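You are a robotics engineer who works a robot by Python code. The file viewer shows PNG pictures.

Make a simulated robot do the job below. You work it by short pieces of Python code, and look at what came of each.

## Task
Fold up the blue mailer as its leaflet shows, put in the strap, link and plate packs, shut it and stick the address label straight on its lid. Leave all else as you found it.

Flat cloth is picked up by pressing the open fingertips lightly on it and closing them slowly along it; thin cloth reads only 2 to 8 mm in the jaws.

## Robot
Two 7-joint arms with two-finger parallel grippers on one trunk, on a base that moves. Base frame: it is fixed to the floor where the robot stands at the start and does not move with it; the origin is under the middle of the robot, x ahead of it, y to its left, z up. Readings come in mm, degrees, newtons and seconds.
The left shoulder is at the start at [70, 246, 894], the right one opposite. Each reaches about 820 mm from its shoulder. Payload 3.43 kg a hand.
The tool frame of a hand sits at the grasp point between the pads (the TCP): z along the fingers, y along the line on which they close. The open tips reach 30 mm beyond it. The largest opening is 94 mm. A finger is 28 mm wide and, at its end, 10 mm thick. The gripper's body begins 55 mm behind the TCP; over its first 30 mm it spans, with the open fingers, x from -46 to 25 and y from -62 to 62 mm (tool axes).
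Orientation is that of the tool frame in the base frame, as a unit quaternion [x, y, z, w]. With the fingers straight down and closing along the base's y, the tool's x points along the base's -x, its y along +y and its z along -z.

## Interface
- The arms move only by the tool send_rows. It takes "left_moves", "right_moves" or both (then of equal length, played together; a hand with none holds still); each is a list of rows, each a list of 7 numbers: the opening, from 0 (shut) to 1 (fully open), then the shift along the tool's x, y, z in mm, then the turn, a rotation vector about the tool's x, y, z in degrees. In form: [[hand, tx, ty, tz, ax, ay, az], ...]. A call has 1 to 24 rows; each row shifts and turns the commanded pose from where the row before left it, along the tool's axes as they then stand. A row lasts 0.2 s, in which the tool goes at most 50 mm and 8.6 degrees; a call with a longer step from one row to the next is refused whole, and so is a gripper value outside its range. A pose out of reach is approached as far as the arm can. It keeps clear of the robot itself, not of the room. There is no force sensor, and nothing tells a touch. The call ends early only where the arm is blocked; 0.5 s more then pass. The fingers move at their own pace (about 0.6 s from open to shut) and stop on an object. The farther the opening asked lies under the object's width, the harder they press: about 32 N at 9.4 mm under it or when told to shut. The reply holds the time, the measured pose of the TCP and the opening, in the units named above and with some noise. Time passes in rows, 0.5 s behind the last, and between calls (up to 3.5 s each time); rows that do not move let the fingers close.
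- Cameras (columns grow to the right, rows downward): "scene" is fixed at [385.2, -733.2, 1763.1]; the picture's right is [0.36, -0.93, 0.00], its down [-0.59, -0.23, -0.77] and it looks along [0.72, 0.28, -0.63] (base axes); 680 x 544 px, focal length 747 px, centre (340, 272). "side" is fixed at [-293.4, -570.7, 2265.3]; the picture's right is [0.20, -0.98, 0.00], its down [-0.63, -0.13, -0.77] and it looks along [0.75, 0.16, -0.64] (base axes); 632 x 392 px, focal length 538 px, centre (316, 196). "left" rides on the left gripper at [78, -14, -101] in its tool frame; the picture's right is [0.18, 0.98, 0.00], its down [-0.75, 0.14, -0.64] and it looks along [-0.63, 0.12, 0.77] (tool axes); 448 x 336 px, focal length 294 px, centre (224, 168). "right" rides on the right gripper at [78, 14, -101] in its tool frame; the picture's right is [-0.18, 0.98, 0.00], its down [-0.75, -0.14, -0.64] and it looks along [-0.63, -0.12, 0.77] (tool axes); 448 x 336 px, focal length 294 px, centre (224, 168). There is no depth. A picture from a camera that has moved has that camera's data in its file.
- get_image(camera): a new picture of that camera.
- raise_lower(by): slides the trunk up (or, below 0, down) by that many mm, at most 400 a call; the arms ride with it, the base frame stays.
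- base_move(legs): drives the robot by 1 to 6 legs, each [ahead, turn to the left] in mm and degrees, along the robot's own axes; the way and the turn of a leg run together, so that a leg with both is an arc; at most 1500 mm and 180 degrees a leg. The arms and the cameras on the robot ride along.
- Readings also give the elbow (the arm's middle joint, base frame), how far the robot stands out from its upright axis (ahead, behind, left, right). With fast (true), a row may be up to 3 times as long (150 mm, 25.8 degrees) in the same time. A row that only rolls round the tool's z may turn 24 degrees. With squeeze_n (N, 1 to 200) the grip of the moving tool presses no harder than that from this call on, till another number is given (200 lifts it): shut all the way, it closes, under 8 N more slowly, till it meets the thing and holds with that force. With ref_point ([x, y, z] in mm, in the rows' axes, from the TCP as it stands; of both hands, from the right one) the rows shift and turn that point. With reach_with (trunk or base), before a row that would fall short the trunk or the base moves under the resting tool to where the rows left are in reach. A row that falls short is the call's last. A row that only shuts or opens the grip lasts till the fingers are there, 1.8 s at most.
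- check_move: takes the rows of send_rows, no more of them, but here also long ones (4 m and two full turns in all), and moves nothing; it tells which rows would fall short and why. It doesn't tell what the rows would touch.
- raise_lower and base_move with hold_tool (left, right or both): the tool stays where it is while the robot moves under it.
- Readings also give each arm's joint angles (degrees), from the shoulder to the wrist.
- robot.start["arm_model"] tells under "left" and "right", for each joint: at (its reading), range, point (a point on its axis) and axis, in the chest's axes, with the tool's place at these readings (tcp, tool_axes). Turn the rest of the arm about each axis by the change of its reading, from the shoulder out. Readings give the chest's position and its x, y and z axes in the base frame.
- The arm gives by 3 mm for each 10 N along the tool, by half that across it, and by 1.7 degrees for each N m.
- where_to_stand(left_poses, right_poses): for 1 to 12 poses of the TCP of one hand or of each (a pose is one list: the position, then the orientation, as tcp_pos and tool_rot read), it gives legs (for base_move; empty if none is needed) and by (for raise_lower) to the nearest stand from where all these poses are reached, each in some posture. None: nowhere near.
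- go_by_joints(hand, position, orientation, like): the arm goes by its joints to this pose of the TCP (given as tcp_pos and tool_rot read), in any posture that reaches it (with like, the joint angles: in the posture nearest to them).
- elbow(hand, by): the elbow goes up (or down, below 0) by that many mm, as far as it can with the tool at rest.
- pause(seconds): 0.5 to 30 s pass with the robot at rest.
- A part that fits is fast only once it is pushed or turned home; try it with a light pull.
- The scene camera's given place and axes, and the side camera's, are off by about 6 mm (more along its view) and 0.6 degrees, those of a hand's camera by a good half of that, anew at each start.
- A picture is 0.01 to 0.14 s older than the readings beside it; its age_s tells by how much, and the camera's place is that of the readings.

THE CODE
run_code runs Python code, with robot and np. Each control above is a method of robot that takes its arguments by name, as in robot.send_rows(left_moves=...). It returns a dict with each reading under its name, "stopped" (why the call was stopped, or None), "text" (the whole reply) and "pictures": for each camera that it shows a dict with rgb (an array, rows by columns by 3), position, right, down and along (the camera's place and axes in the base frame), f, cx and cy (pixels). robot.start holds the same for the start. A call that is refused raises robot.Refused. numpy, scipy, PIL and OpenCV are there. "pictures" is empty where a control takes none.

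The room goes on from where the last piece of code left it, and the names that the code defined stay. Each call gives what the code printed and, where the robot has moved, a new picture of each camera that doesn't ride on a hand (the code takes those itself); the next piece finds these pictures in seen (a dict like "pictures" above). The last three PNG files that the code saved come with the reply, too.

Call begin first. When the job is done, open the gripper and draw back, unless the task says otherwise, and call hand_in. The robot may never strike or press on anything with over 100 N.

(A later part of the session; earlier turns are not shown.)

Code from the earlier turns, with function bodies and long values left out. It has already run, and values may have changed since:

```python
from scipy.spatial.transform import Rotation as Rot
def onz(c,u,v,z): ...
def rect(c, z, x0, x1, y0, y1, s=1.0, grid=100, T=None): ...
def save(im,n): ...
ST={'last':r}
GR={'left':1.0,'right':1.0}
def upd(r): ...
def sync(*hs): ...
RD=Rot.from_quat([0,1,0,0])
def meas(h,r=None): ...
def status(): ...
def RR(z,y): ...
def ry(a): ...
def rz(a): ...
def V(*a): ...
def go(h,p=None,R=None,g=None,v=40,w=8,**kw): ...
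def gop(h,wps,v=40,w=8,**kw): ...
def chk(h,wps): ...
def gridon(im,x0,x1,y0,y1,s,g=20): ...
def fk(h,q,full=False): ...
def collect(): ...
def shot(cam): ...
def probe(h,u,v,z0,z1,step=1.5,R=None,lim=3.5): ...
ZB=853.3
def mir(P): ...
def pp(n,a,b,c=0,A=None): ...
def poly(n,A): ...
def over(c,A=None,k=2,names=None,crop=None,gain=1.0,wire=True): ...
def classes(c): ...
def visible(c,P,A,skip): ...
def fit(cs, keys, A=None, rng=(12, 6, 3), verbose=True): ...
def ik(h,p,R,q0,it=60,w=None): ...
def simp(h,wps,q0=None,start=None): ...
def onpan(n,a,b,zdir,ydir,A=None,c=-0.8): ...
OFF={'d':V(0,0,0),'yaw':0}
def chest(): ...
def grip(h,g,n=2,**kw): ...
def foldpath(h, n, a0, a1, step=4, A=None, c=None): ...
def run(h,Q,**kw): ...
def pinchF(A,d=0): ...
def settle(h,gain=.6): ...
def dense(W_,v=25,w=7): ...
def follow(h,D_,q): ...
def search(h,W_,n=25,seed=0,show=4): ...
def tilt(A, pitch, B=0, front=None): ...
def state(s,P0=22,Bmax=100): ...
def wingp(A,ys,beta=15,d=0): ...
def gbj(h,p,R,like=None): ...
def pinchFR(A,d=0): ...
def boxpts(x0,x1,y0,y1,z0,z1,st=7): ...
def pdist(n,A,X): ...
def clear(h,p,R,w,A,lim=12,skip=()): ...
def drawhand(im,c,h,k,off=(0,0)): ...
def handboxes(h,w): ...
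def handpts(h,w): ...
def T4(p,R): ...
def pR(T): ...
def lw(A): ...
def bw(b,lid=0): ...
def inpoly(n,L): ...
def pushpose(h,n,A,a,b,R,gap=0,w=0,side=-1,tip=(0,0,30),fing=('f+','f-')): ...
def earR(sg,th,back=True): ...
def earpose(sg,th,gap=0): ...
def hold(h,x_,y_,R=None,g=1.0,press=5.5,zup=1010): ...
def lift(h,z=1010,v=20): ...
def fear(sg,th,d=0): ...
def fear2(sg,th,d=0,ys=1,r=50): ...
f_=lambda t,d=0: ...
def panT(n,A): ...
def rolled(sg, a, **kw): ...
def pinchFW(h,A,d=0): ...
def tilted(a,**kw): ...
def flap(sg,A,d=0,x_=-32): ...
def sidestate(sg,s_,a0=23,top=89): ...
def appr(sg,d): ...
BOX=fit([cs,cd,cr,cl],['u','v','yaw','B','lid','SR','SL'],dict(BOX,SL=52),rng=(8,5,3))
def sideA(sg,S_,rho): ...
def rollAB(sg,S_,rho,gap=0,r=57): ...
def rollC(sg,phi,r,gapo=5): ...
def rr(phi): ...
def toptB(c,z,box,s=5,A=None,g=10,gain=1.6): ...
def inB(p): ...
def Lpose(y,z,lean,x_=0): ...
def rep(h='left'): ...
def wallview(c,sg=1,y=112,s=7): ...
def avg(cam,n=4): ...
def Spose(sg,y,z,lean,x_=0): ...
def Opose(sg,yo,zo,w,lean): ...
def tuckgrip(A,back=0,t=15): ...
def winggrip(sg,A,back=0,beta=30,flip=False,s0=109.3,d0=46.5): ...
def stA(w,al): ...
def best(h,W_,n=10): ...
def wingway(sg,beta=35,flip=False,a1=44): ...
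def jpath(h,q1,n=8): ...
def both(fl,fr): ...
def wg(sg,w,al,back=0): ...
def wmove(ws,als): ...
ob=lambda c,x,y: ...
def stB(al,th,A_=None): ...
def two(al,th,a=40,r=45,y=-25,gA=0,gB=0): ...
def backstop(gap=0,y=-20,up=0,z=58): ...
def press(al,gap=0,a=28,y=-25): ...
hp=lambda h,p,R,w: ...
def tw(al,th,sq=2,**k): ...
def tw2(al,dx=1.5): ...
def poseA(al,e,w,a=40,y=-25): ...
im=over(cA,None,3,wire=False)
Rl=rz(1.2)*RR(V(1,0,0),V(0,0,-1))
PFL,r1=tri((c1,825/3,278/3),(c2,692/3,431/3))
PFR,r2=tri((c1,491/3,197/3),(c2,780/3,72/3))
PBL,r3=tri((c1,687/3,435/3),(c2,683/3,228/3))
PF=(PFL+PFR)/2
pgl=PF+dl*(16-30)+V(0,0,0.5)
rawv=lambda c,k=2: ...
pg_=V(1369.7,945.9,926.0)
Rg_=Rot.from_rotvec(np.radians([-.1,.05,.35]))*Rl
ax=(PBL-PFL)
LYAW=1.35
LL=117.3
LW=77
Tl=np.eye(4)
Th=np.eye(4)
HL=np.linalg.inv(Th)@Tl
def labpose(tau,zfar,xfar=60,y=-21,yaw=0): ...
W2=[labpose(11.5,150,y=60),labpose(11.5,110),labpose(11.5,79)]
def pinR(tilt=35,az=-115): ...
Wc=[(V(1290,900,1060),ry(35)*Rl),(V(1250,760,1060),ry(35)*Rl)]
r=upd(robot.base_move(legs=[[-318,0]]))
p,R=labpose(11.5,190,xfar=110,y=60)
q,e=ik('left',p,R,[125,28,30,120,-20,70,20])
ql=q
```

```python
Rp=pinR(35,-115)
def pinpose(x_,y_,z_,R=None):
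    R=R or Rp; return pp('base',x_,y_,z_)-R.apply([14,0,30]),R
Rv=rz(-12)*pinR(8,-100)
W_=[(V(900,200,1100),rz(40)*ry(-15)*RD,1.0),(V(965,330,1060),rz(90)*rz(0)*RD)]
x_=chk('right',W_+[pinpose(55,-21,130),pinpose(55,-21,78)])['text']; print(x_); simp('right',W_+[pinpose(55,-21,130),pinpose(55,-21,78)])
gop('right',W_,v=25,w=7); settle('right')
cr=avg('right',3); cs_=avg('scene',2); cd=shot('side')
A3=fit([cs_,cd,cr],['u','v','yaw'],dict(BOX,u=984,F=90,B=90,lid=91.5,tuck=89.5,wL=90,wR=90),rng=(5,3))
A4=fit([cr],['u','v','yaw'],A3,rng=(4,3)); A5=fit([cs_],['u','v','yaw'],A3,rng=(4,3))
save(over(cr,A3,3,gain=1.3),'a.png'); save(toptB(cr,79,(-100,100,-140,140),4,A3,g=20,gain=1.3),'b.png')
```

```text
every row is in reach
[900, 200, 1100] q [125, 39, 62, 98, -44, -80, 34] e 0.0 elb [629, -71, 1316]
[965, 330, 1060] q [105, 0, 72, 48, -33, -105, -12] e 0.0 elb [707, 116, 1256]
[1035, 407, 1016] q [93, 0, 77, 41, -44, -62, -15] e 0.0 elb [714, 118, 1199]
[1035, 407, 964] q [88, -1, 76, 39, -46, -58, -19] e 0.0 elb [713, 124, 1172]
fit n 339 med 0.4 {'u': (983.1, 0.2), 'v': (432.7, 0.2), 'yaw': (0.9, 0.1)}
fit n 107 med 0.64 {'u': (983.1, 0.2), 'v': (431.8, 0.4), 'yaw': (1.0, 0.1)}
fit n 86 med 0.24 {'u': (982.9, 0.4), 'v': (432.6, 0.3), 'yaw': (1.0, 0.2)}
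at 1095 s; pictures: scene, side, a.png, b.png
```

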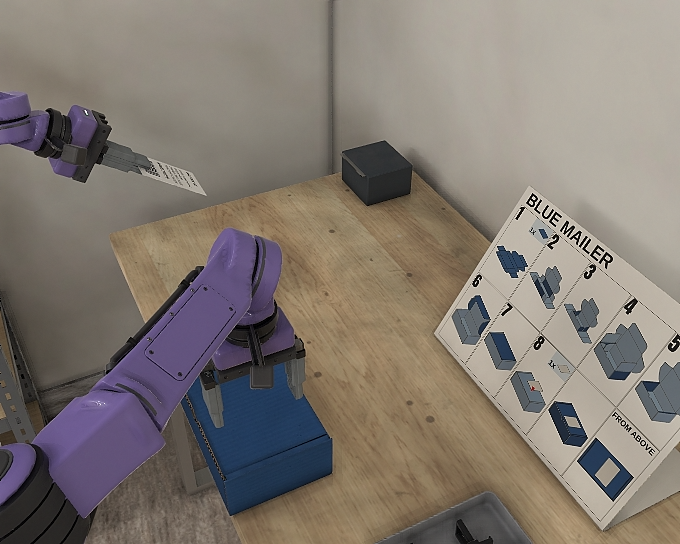

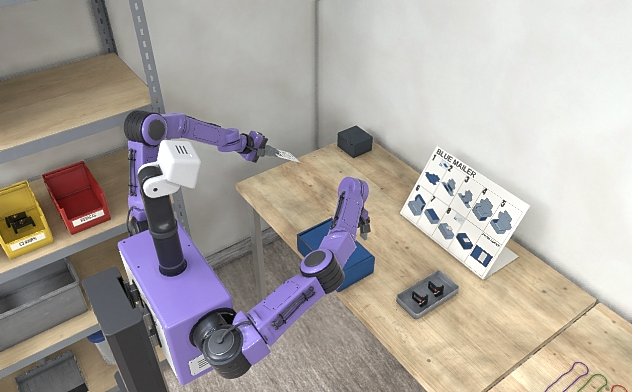

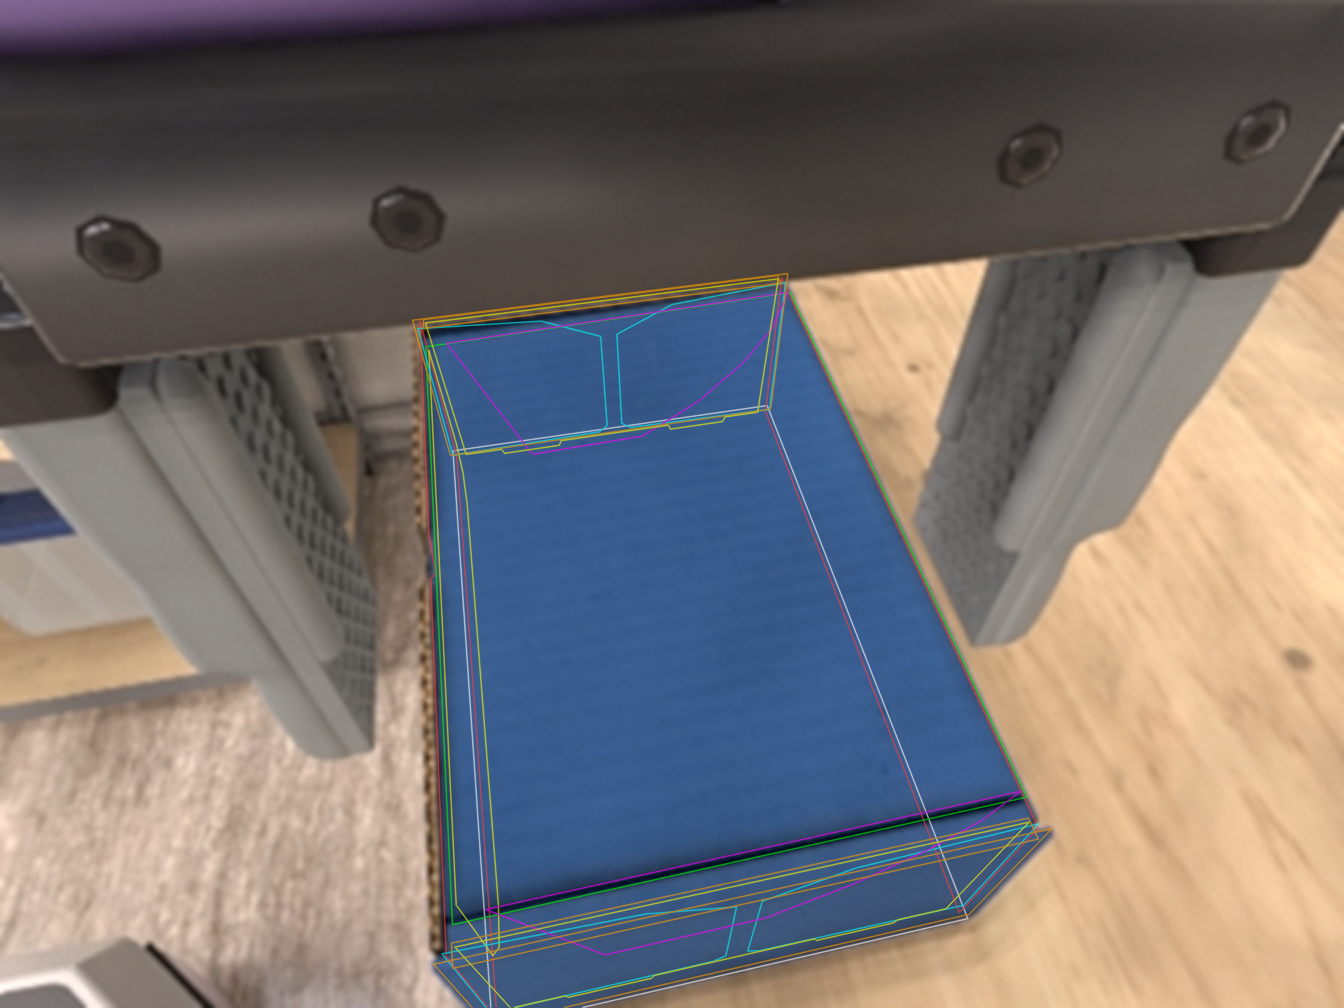

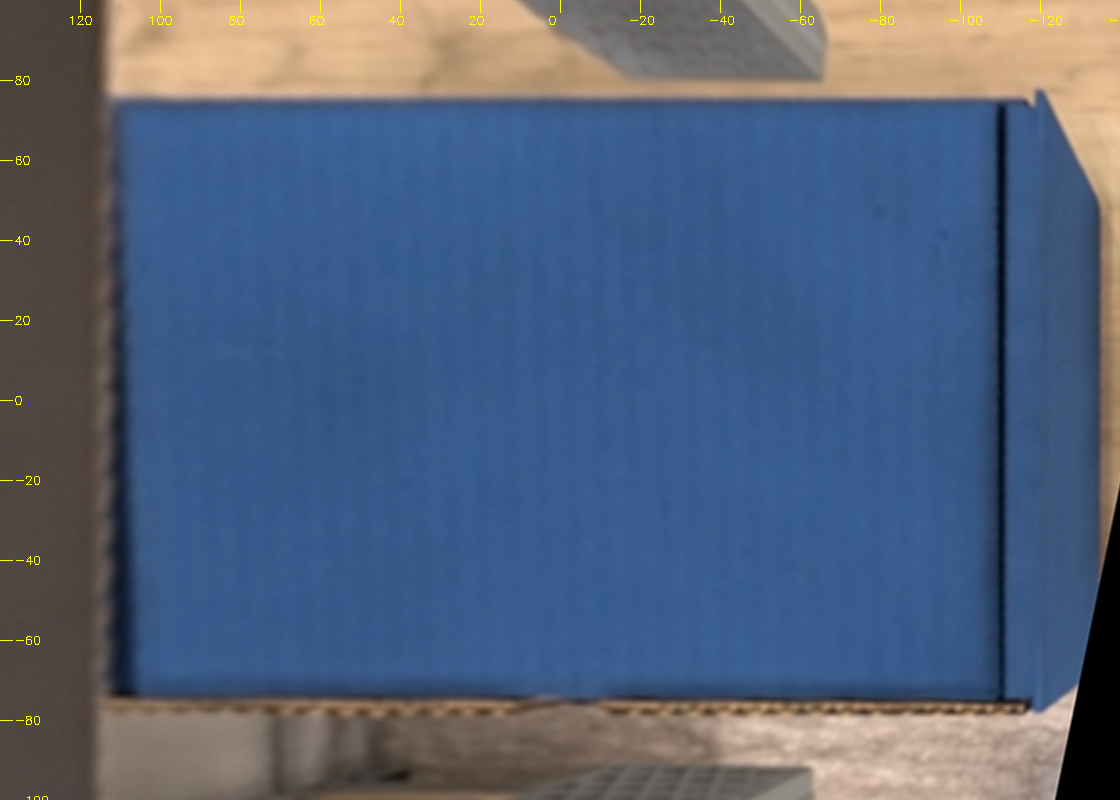

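```python
BOX.update(A3); BOX.update(v=432.4,yaw=.85)
go('right',*pinpose(55,-21,130),0,v=20,w=6); go('right',*pinpose(55,-21,86),v=10); settle('right')
out=[]
for z in(83,81.5,80,78.5,77,75.5,74,72.5):
    go('right',*pinpose(55,-21,z),v=2); p,R=meas('right'); t_=inB(p+R.apply([14,0,30])); out.append((z,t_.round(1).tolist()))
    print(out[-1])
    if t_[2]-z>2.6: break
c=shot('right'); save(over(c,None,2,gain=1.3),'a.png')
go('right',*pinpose(55,-21,90),v=4); go('right',*pinpose(60,-60,160),v=20)
```

```text
(83, [54.8, -22.5, 83.2])
(81.5, [55.0, -21.3, 82.6])
(80, [54.7, -21.9, 81.9])
(78.5, [55.0, -22.8, 79.4])
(77, [54.9, -22.1, 77.8])
(75.5, [55.0, -22.1, 77.7])
(74, [55.0, -22.1, 77.6])
at 1106 s; pictures: scene, side, a.png
```

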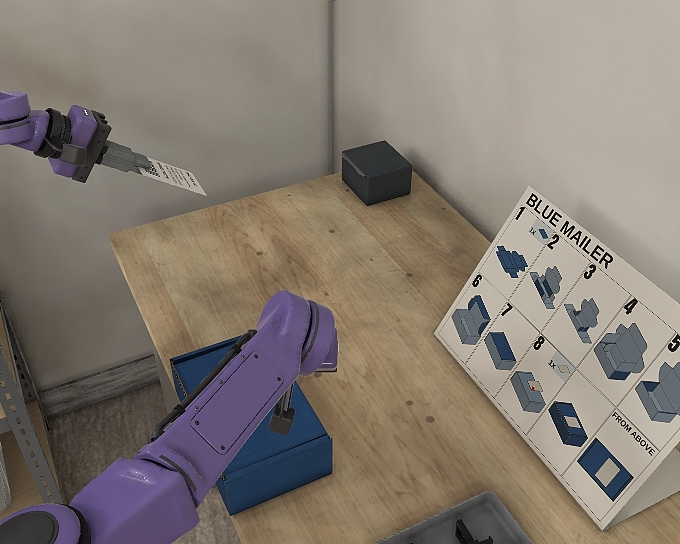

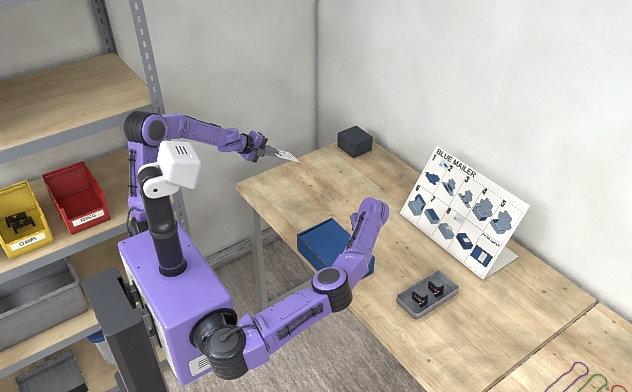

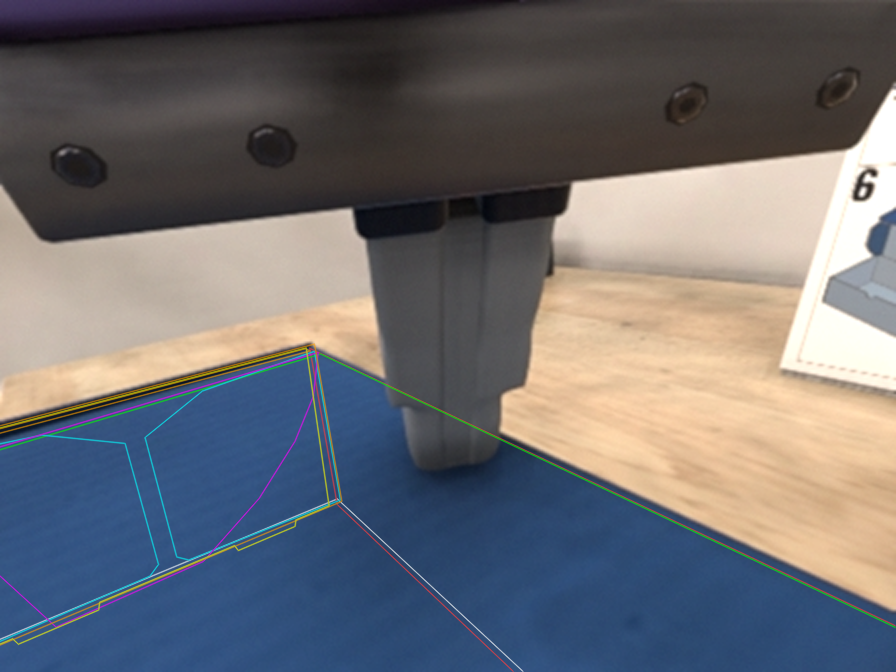

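```python
go('right',[985,200,1060],rz(75)*pinR(15,-180)*rz(0) if False else rz(80)*RD,1.0,v=25,w=7)
p,R=labpose(11.5,235,xfar=115,y=70); q,e=ik('left',p,R,ql); print(np.round(q),e)
gbj('left',p,R,q)
W_=[labpose(11.5,150,xfar=70,y=0),labpose(11.5,94,xfar=59.3)]; print(chk('left',W_)['text'])
gop('left',W_,v=15); settle('left')
W_=[(V(985,315,1045),rz(90+.85)*RD)]; print(chk('right',W_)['text']); gop('right',W_,v=15); settle('right')
cr=avg('right',3); cs_=avg('scene',2)
def labpts(pose=None):
    p,R=pose or meas('left'); M=np.eye(4); M[:3,:3]=R.as_matrix(); M[:3,3]=p; M=M@HL
    return np.array([(M@V(a,b,0,1))[:3] for a,b in((0,LW/2),(LL,LW/2),(LL,-LW/2),(0,-LW/2))]),M
P_,M_=labpts(); print([inB(p).round(1) for p in P_])
im=rect(cr,0,-15,135,-55,55,6,0,M_); save(gridon(im,-15,135,-55,55,6,10),'b.png'); save(over(cr,None,3,gain=1.2,wire=False),'a.png'); status()
```

```text
[134.  33.  35. 119.  -3.  71.  17.] 0.00013214673241431296
Traceback (most recent call last):
  File "code161", line 3, in <module>
    gbj('left',p,R,q)
    ~~~^^^^^^^^^^^^^^
  File "code39", line 5, in gbj
    r=upd(robot.go_by_joints(**a));
          ~~~~~~~~~~~~~~~~~~^^^^^
Refused: it found no way there; nothing moved
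at 1108 s; pictures: scene, side
```

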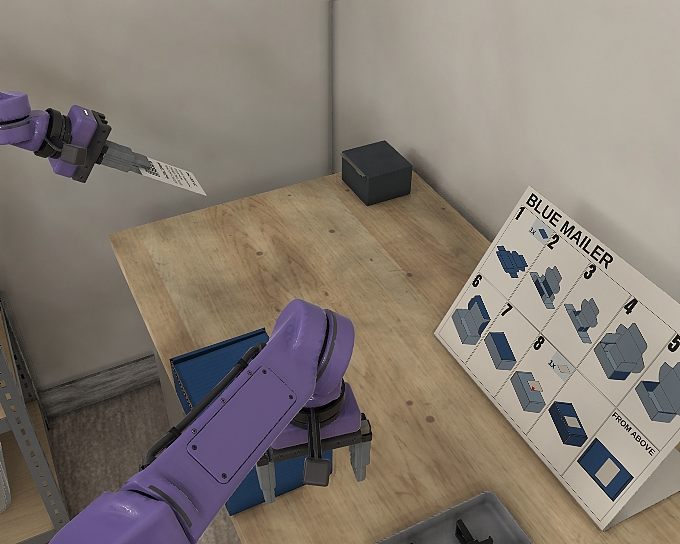

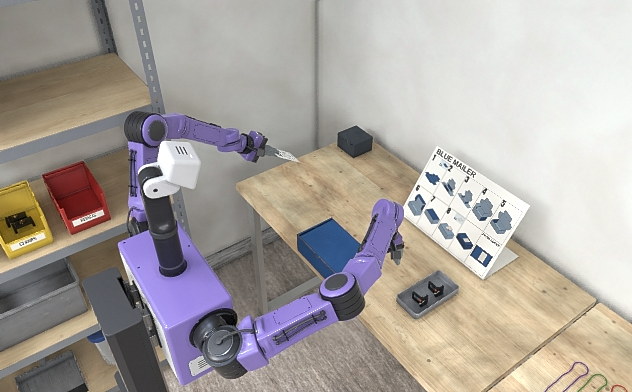

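```python
p1,R1=V(965,590,1110),ry(35)*Rl
q1,e=ik('left',p1,R1,[150,28,20,120,60,35,10]); print(np.round(q1),e); jpath('left',q1,6)
simp('left',[labpose(11.5,200,xfar=100,y=50),labpose(11.5,150,xfar=70,y=0),labpose(11.5,94,xfar=59.3)],q0=q1,start=(p1,R1,0))
```

```text
[154.  29.  15. 116.  44.  32.   7.] 2.6917726906333052e-05
[ 931  760 1160] z [ 0.8  0.  -0.6] cam [ 844  670 1221] elb [ 504  678 1452] wr [ 775  756 1269]
[ 937  729 1135] z [ 0.8  0.  -0.6] cam [ 853  641 1202] elb [ 516  685 1445] wr [ 789  726 1254]
[ 942  700 1117] z [ 0.8  0.  -0.7] cam [ 861  611 1186] elb [ 527  692 1438] wr [ 799  697 1241]
[ 948  671 1105] z [ 0.7  0.  -0.7] cam [ 867  582 1174] elb [ 538  699 1431] wr [ 806  667 1231]
[ 953  643 1100] z [ 0.8  0.  -0.7] cam [ 871  554 1167] elb [ 547  705 1423] wr [ 809  639 1224]
[ 959  616 1102] z [ 0.8  0.  -0.6] cam [ 875  527 1166] elb [ 556  712 1415] wr [ 810  612 1220]
[ 965  590 1110] z [ 0.8  0.  -0.6] cam [ 878  501 1171] elb [ 564  718 1406] wr [ 809  586 1219]
[955, 482, 1079] q [135, 19, 29, 120, -4, 76, 30] e 0.001 elb [642, 665, 1366]
[926, 432, 1029] q [127, 8, 32, 119, -5, 88, 31] e 0.0 elb [672, 608, 1342]
[915, 411, 973] q [118, 1, 31, 114, -8, 95, 33] e 0.0 elb [694, 571, 1302]
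at 1108 s; pictures: none, as the robot has not moved
```

```python
gbj('left',p1,R1,q1); status()
W_=[labpose(11.5,200,xfar=100,y=50),labpose(11.5,150,xfar=70,y=0),labpose(11.5,94,xfar=59.3)]; x_=chk('left',W_)['text']; print(x_)
assert 'short' not in x_
gop('left',W_,v=15,w=4); settle('left')
W_=[(V(985,315,1045),rz(90+.85)*RD)]; print(chk('right',W_)['text']); gop('right',W_,v=15); settle('right')
cr=avg('right',3); cs_=avg('scene',2)
def labpts(pose=None):
    p,R=pose or meas('left'); M=np.eye(4); M[:3,:3]=R.as_matrix(); M[:3,3]=p; M=M@HL
    return np.array([(M@V(a,b,0,1))[:3] for a,b in((0,LW/2),(LL,LW/2),(LL,-LW/2),(0,-LW/2))]),M
P_,M_=labpts(); print([inB(p).round(1) for p in P_])
im=rect(cr,0,-15,135,-55,55,6,0,M_); save(gridon(im,-15,135,-55,55,6,10),'b.png'); save(over(cr,None,3,gain=1.2,wire=False),'a.png'); status()
```

```text
Traceback (most recent call last):
  File "code163", line 1, in <module>
    gbj('left',p1,R1,q1); status()
    ~~~^^^^^^^^^^^^^^^^^
  File "code39", line 5, in gbj
    r=upd(robot.go_by_joints(**a));
          ~~~~~~~~~~~~~~~~~~^^^^^
Refused: it found no way there; nothing moved
at 1108 s; pictures: scene, side
```

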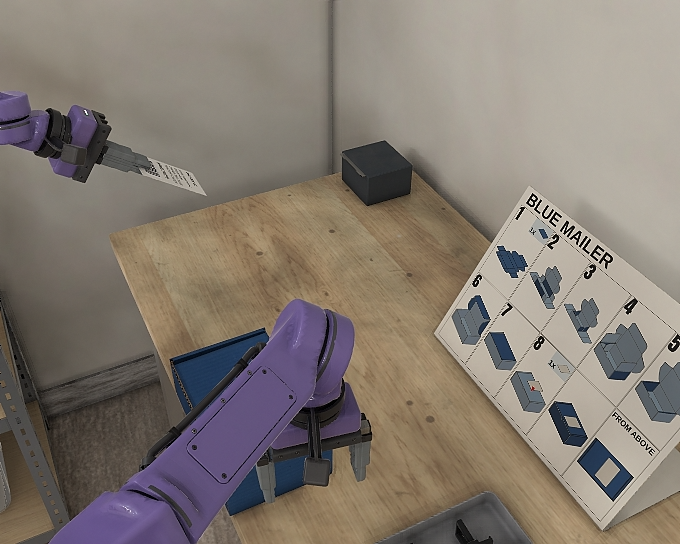

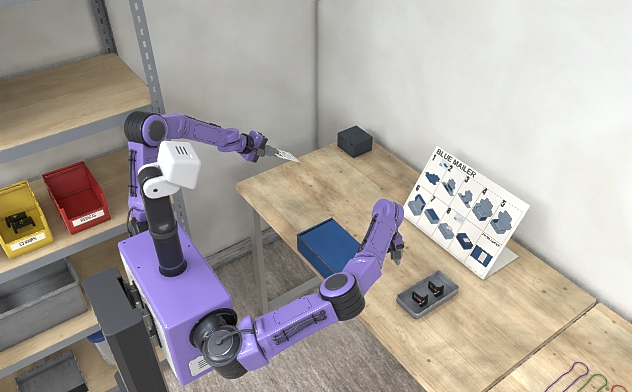

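```python
status()
W_=[(V(950,690,1135),R1),(p1,R1),labpose(11.5,200,xfar=100,y=50),labpose(11.5,150,xfar=70,y=0),labpose(11.5,94,xfar=59.3)]
print(chk('left',W_)['text']); simp('left',W_)
go('left',W_[0][0],R1,v=12); status()
r=upd(robot.elbow(hand='left',by=-20)); status()
simp('left',W_[1:]); print(chk('left',W_[1:])['text'])
```

```text
left [ 930.1  759.4 1161.4] w 0.0 err [-2.7  0.7  1.5] [ 0.  -0.2  0.1] q [170, 17, -21, 113, 90, -12, -17] elb [ 503.6  678.2 1449.4]
right [ 982.9  197.6 1059.3] w 93.9 err [-2.1 -2.4 -0.7] [ 0.2 -0.4 -0. ] q [108, 18, 68, 59, -35, -102, -12] elb [ 695.3   25.6 1264. ]
base [356.7 338.6] -0.6 chest [ 354.6  337.9 1187.7] t 1108.2
left hand would fall short: row 3, 4, 5 (row 3: the arm would meet the robot's body; short by 108.0 mm and 23.0 degrees; another posture of the arm reaches the last pose; with reach_with the robot looks for a place from which the rows are in reach)
[950, 690, 1135] q [162, 5, -15, 115, 128, -16, -39] e 0.001 elb [541, 615, 1453]
[965, 590, 1110] q [157, -15, -8, 116, 149, -19, -38] e 0.0 elb [563, 514, 1435]
[955, 482, 1079] q [35, 39, 133, 122, 164, -78, -172] e 0.622 elb [580, 746, 1002]
[926, 432, 1029] q [30, 31, 128, 120, 164, -82, -172] e 0.475 elb [573, 709, 970]
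[915, 411, 973] q [27, 28, 123, 114, 164, -81, -172] e 0.253 elb [564, 695, 956]
left [ 946.3  689.9 1136.3] w 0.0 err [-3.7 -0.1  1.3] [-0.1  0.1  0.1] q [162, 3, -17, 116, 126, -18, -34] elb [ 542.9  601.  1453.8]
right [ 983.1  197.2 1059. ] w 93.9 err [-1.9 -2.8 -1. ] [ 0.1 -0.2 -0. ] q [108, 18, 67, 59, -35, -102, -12] elb [ 694.8   22.  1264.6]
base [356.7 338.6] -0.6 chest [ 354.8  337.1 1188.7] t 1110.0
left [ 947.1  690.  1136.3] w 0.0 err [-2.9  0.   1.3] [ 0.  -0.2  0.1] q [156, -14, -26, 116, 125, -35, -12] elb [ 566.5  523.7 1438.3]
right [ 982.8  197.9 1059.3] w 93.9 err [-2.2 -2.1 -0.7] [ 0.1 -0.2 -0. ] q [108, 18, 68, 59, -35, -102, -12] elb [ 694.8   22.  1264.6]
base [356.7 338.6] -0.6 chest [ 354.1  337.8 1189. ] t 1111.3
[965, 590, 1110] q [155, -22, -13, 116, 140, -25, -20] e 0.0 elb [565, 478, 1422]
[955, 482, 1079] q [35, 39, 133, 122, 164, -78, -172] e 0.63 elb [580, 746, 1003]
[926, 432, 1029] q [30, 31, 128, 119, 164, -82, -172] e 0.471 elb [573, 709, 971]
[915, 411, 973] q [27, 28, 123, 113, 164, -81, -172] e 0.249 elb [563, 695, 958]
left hand would fall short: row 2, 3, 4 (row 2: the arm would meet the robot's body; short by 104.0 mm and 22.0 degrees; another posture of the arm reaches the last pose; with reach_with the robot looks for a place from which the rows are in reach)
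at 1111 s; pictures: scene, side
```

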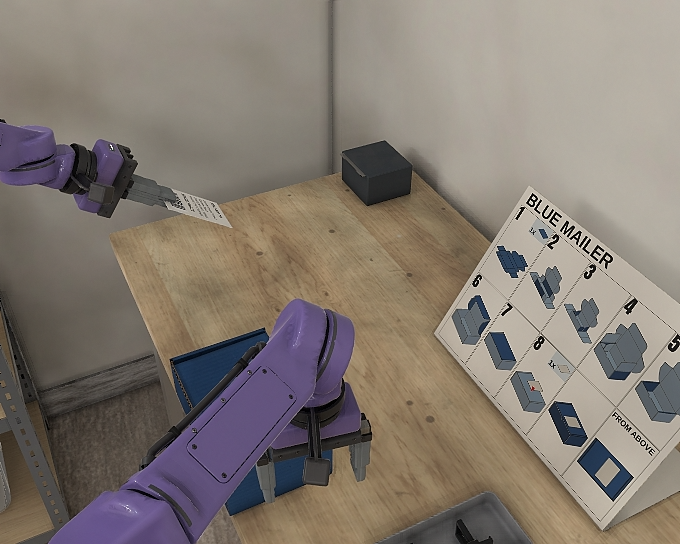

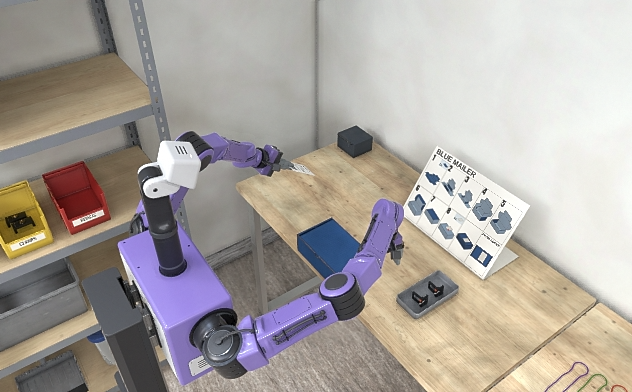

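```python
jpath('left',q1,6)
ok=False
for p_,R_,q_ in((p1,R1,q1),(V(1000,590,1100),R1,[148,28,18,108,55,30,0]),(V(1000,620,1080),ry(40)*Rl,[145,30,15,105,80,25,-10])):
    q_,e=ik('left',p_,R_,q_)
    try: gbj('left',p_,R_,q_); ok=True; break
    except robot.Refused as ex: print('refused',np.round(q_),ex)
status()
```

```text
[ 947  691 1137] z [ 0.8  0.  -0.6] cam [ 860  601 1197] elb [ 568  525 1437] wr [ 791  687 1245]
[ 935  675 1088] z [ 0.7  0.  -0.7] cam [ 859  587 1164] elb [ 572  558 1440] wr [ 798  673 1219]
[ 927  655 1058] z [ 0.7 -0.  -0.8] cam [ 858  569 1141] elb [ 574  591 1440] wr [ 803  656 1202]
[ 925  636 1045] z [ 0.6 -0.  -0.8] cam [ 858  549 1130] elb [ 574  624 1436] wr [ 806  636 1193]
[ 932  617 1050] z [ 0.7  0.  -0.8] cam [ 861  530 1130] elb [ 573  656 1430] wr [ 808  616 1194]
[ 947  601 1072] z [ 0.7  0.  -0.7] cam [ 868  513 1144] elb [ 569  688 1420] wr [ 809  599 1203]
[ 965  590 1111] z [ 0.8  0.  -0.6] cam [ 878  501 1172] elb [ 563  718 1408] wr [ 809  586 1220]
refused [154.  30.  15. 116.  43.  32.   7.] it found no way there; nothing moved
refused [147.  29.  19. 107.  45.  31.   4.] it found no way there; nothing moved
refused [147.  27.  13. 105.  58.  22.  -3.] it found no way there; nothing moved
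left [ 947.1  690.  1136.3] w 0.0 err [-2.9  0.   1.3] [ 0.  -0.2  0.1] q [156, -14, -26, 116, 125, -35, -12] elb [ 566.5  523.7 1438.3]
right [ 982.8  197.9 1059.3] w 93.9 err [-2.2 -2.1 -0.7] [ 0.1 -0.2 -0. ] q [108, 18, 68, 59, -35, -102, -12] elb [ 694.8   22.  1264.6]
base [356.7 338.6] -0.6 chest [ 354.1  337.8 1189. ] t 1111.3
at 1111 s; pictures: scene, side
```

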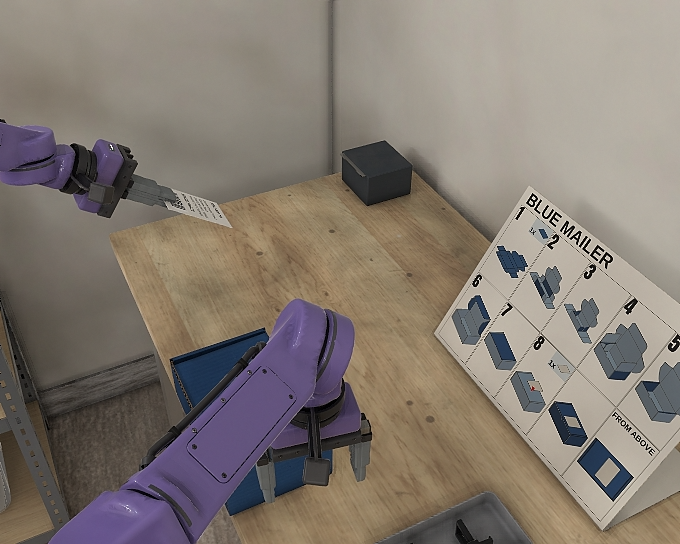

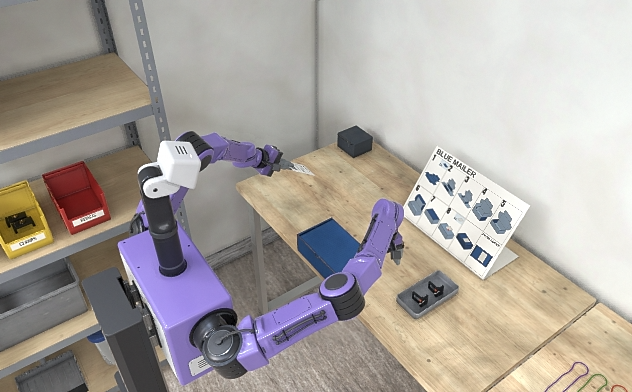

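```python
def fkW(h,q):
    c,C=chest(); tp,Rt,P_,A_=fk(h,np.array(q,float),True); return c+C@tp,Rot.from_matrix(C@Rt)
def jrows(h,q1,n):
    q0=np.array(ST['last'][h+'_joint angles'],float); return [(*fkW(h,q0+(np.array(q1)-q0)*t),GR[h]) for t in np.linspace(0,1,n+1)[1:]]
q0=np.array(ST['last']['left_joint angles'],float); qa=q0.copy(); qa[5]=22
Q=jrows('left',qa,8)
for p,R,_ in Q: print(p.round(),(p+R.apply([0,0,130])).round())
print(chk('left',Q)['text'])
run('left',Q); status()
jpath('left',[154,25,12,116,44,32,7],6)
```

```text
[ 943.  711. 1134.] [1047.  727. 1057.]
[ 937.  730. 1131.] [1036.  759. 1053.]
[ 928.  748. 1128.] [1022.  790. 1048.]
[ 917.  765. 1126.] [1003.  818. 1045.]
[ 904.  780. 1124.] [ 981.  845. 1042.]
[ 889.  794. 1123.] [ 957.  868. 1040.]
[ 873.  806. 1122.] [ 929.  888. 1038.]
[ 855.  816. 1122.] [ 899.  905. 1037.]
every row is in reach
left [ 852.5  815.9 1122.4] w 0.0 err [-2.8 -0.3  0.7] [-0.  -0.4  0. ] q [156, -13, -26, 117, 122, 22, -9] elb [ 564.4  528.4 1437.8]
right [ 983.   197.8 1059.1] w 93.9 err [-2.  -2.2 -0.9] [ 0.1 -0.2 -0. ] q [108, 18, 67, 59, -35, -102, -12] elb [ 693.4   21.9 1263.9]
base [356.7 338.6] -0.6 chest [ 354.5  337.7 1189.5] t 1113.5
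[ 853  816 1123] z [ 0.3  0.7 -0.6] cam [ 888  695 1181] elb [ 564  529 1440] wr [ 788  687 1246]
[ 867  790 1091] z [ 0.4  0.6 -0.7] cam [ 889  666 1148] elb [ 569  558 1442] wr [ 795  673 1222]
[ 883  758 1068] z [ 0.4  0.5 -0.7] cam [ 888  633 1127] elb [ 572  587 1441] wr [ 800  657 1205]
[ 901  722 1055] z [ 0.5  0.4 -0.7] cam [ 885  599 1117] elb [ 574  616 1438] wr [ 804  638 1195]
[ 921  683 1055] z [ 0.6  0.3 -0.7] cam [ 883  565 1117] elb [ 574  644 1433] wr [ 807  619 1192]
[ 942  643 1067] z [ 0.7  0.2 -0.7] cam [ 880  534 1129] elb [ 573  672 1425] wr [ 808  602 1196]
[ 960  604 1094] z [ 0.8  0.1 -0.6] cam [ 877  508 1150] elb [ 570  699 1415] wr [ 809  587 1208]
at 1114 s; pictures: scene, side
```

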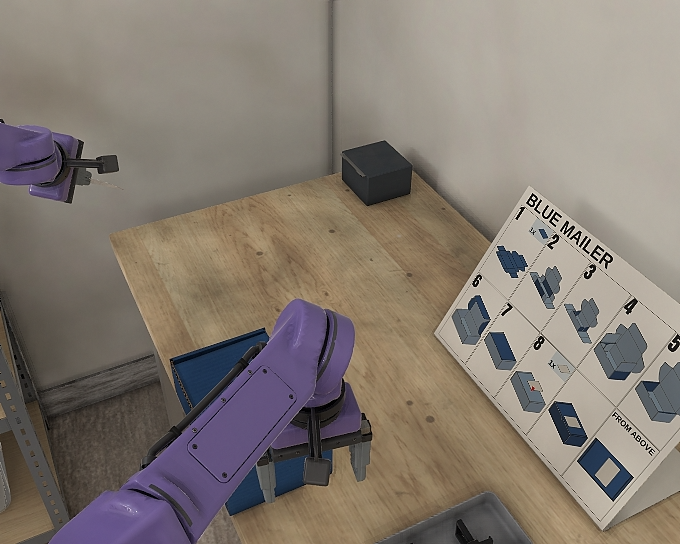

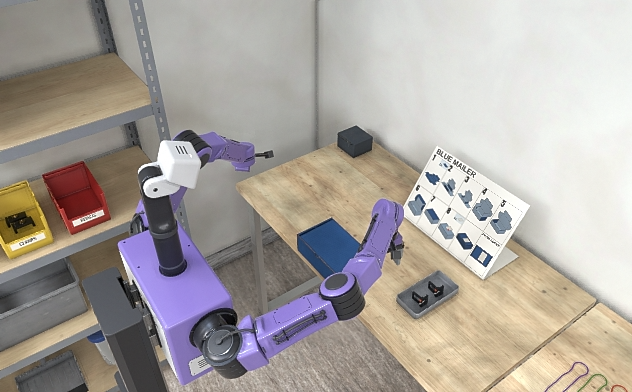

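```python
W_=[(V(900,790,1180),rz(42)*ry(12)*Rl),(V(950,640,1150),rz(22)*ry(11)*Rl),labpose(11.5,200,xfar=100,y=50),labpose(11.5,150,xfar=70,y=0),labpose(11.5,94,xfar=59.3)]
x_=chk('left',W_)['text']; print(x_); simp('left',W_)
if 'short' not in x_:
    gop('left',W_[:3],v=18,w=5); status()
    x_=chk('left',W_[3:])['text']; print(x_); simp('left',W_[3:])
```

```text
every row is in reach
[900, 790, 1180] q [156, -20, -24, 124, 28, 36, 81] e 0.001 elb [564, 497, 1431]
[950, 640, 1150] q [157, -22, -7, 123, 20, 45, 81] e 0.0 elb [560, 479, 1426]
[955, 482, 1079] q [148, -23, 8, 120, 6, 59, 79] e 0.0 elb [589, 467, 1401]
[926, 432, 1029] q [141, -23, 17, 119, 12, 71, 66] e 0.0 elb [613, 461, 1376]
[915, 411, 973] q [129, -23, 19, 114, 9, 82, 59] e 0.0 elb [648, 460, 1333]
left [ 952.7  482.9 1079.3] w 0.0 err [-2.4  0.8  0.1] [-0.3 -0.2  0.1] q [120, 37, 45, 120, -13, 82, 8] elb [ 649.2  737.8 1296.8]
right [ 983.   197.5 1059. ] w 93.9 err [-2.  -2.5 -1. ] [ 0.1 -0.2 -0. ] q [108, 18, 67, 59, -35, -102, -12] elb [ 695.8   24.2 1264.9]
base [356.7 338.6] -0.6 chest [ 353.9  337.3 1190.8] t 1121.8
every row is in reach
[926, 432, 1029] q [113, 25, 45, 119, -18, 95, 10] e 0.0 elb [685, 683, 1279]
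[915, 411, 973] q [106, 17, 43, 113, -23, 101, 13] e 0.0 elb [705, 646, 1246]
at 1122 s; pictures: scene, side
```

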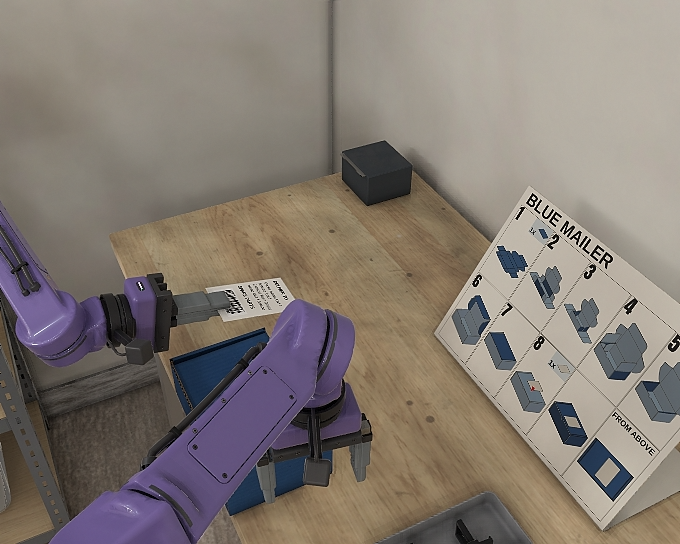

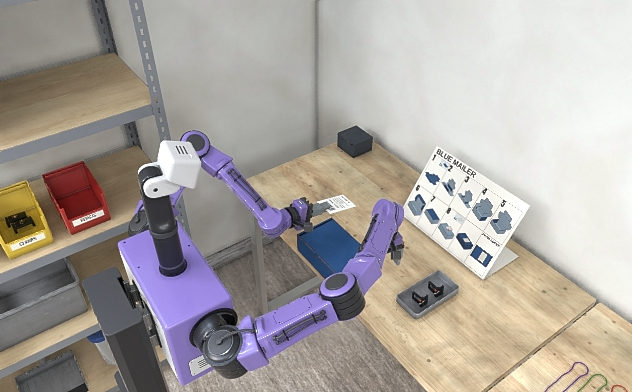

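```python
gop('left',W_[3:],v=15,w=4); settle('left')
W_=[(V(985,315,1045),rz(90+.85)*RD)]; print(chk('right',W_)['text']); gop('right',W_,v=15); settle('right')
cr=avg('right',3); cs_=avg('scene',2)
def labpts(pose=None):
    p,R=pose or meas('left'); M=np.eye(4); M[:3,:3]=R.as_matrix(); M[:3,3]=p; M=M@HL
    return np.array([(M@V(a,b,0,1))[:3] for a,b in((0,LW/2),(LL,LW/2),(LL,-LW/2),(0,-LW/2))]),M
P_,M_=labpts(); print([inB(p).round(1) for p in P_])
im=rect(cr,0,-15,135,-55,55,6,0,M_); save(gridon(im,-15,135,-55,55,6,10),'b.png'); save(over(cr,None,3,gain=1.2,wire=False),'a.png'); status()
```

```text
every row is in reach
[array([-56.1,  16.3, 117.2]), array([58.9, 16.3, 94.3]), array([ 59. , -60.7,  94.6]), array([-56. , -60.7, 117.5])]
left [915.1 409.3 973.1] w 0.0 err [-0.4 -1.2 -0.1] [-0.3 -0.2  0.1] q [106, 17, 43, 114, -23, 101, 14] elb [ 705.1  641.1 1245.7]
right [ 985.7  313.8 1044. ] w 93.9 err [ 0.7 -1.2 -1. ] [ 0.2 -0.1  0. ] q [103, -2, 69, 40, -32, -105, -20] elb [ 703.4  128.2 1240.5]
base [356.7 338.6] -0.6 chest [ 353.9  337.3 1188.2] t 1128.4
at 1128 s; pictures: scene, side, b.png, a.png
```

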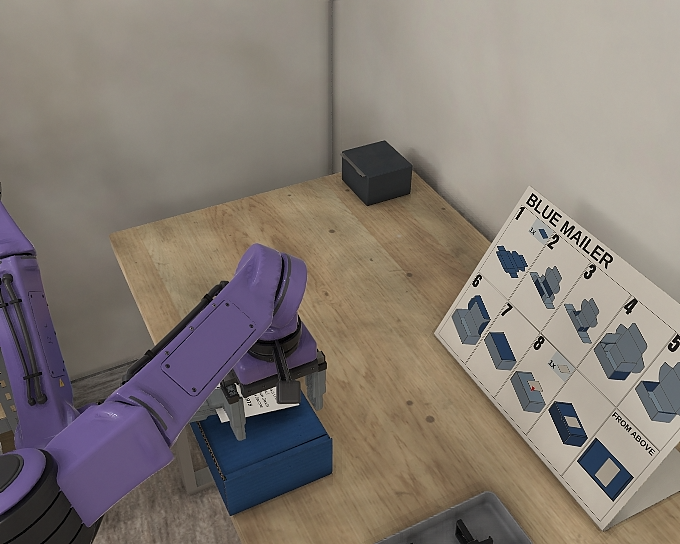

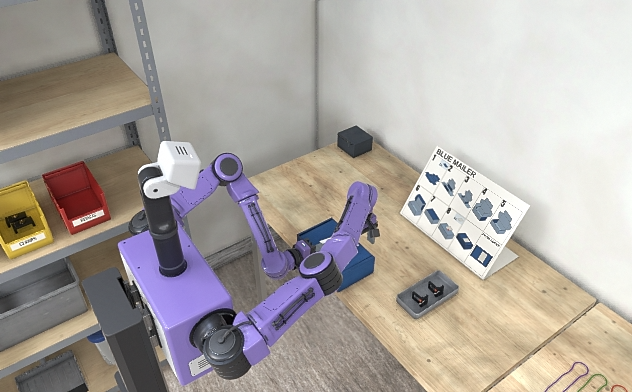

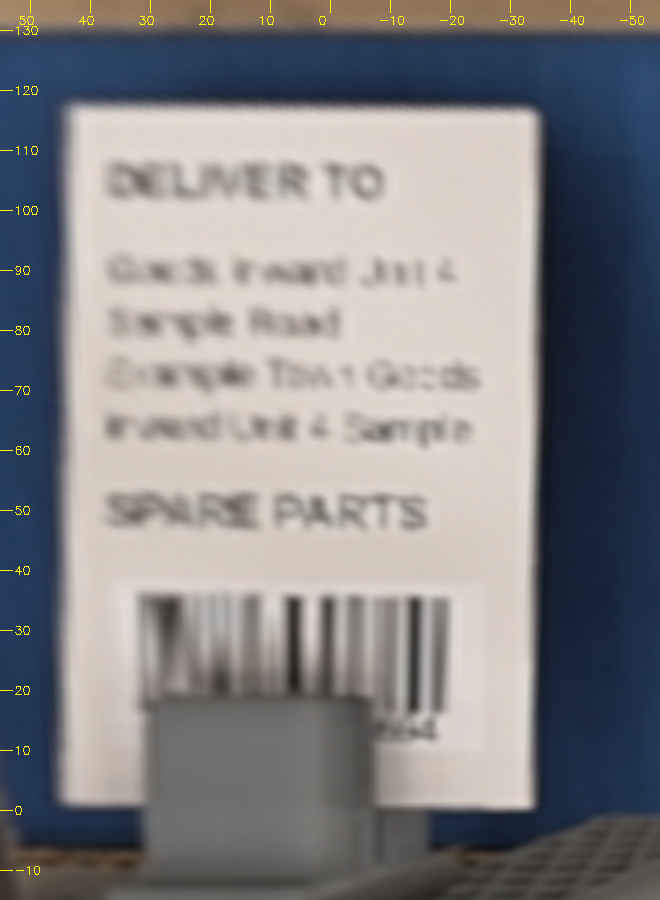

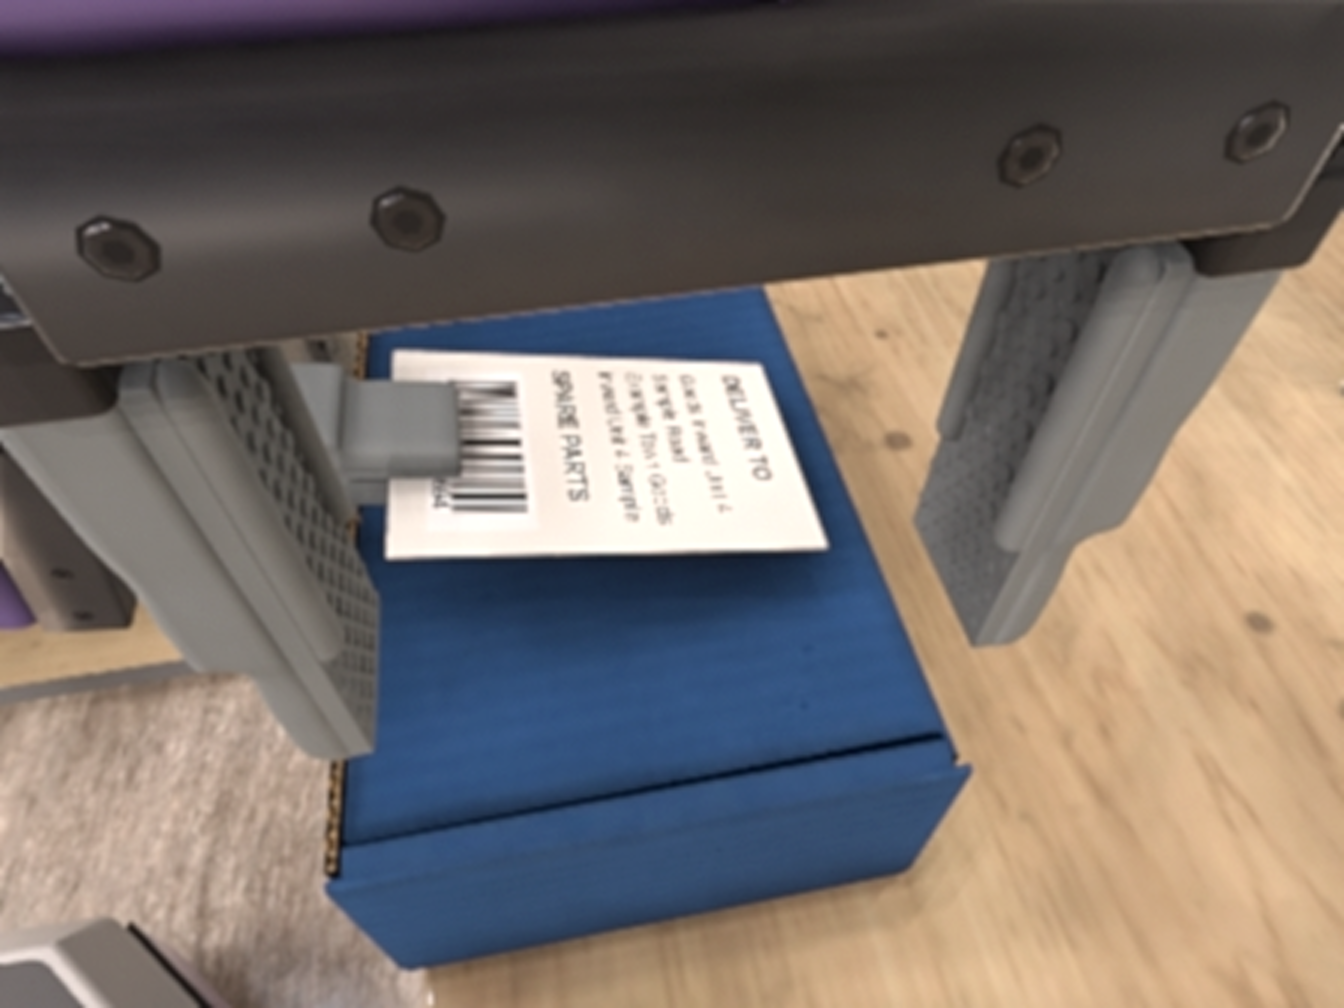

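```python
f3=lambda c,x,y:(c,448-x/3,336-y/3)
for x,y in((345,847),(940,737)): print('gap',inB(onz(*f3(cr,x,y),ZB+79)))
for x,y in((768,292),(945,728)): print('back',inB(onz(*f3(cr,x,y),ZB+79)))
obs=[(391,350),(762,362),(829,548),(386,559)]
go('right',[985,215,1090],v=20); settle('right'); cr2=avg('right',3)
go('right',[990,90,1060],rz(80)*RD,v=25); cs_=avg('scene',3); cd=avg('side',3)
P_,M_=labpts()
save(np.hstack([gridon(rect(c,0,-15,135,-55,55,5,0,M_),-15,135,-55,55,5,10) for c in(cr2,cs_,cd)]),'b.png')
save(np.hstack([toptB(c,79,(-100,100,-140,140),3,g=20,gain=1.2) for c in(cr2,cs_)]),'a.png')
```

```text
gap [ -73.6 -109.1   79. ]
gap [  74.1 -108.8   79. ]
back [77.7 78.1 79. ]
back [  76.2 -106.7   79. ]
at 1133 s; pictures: scene, side, b.png, a.png
```

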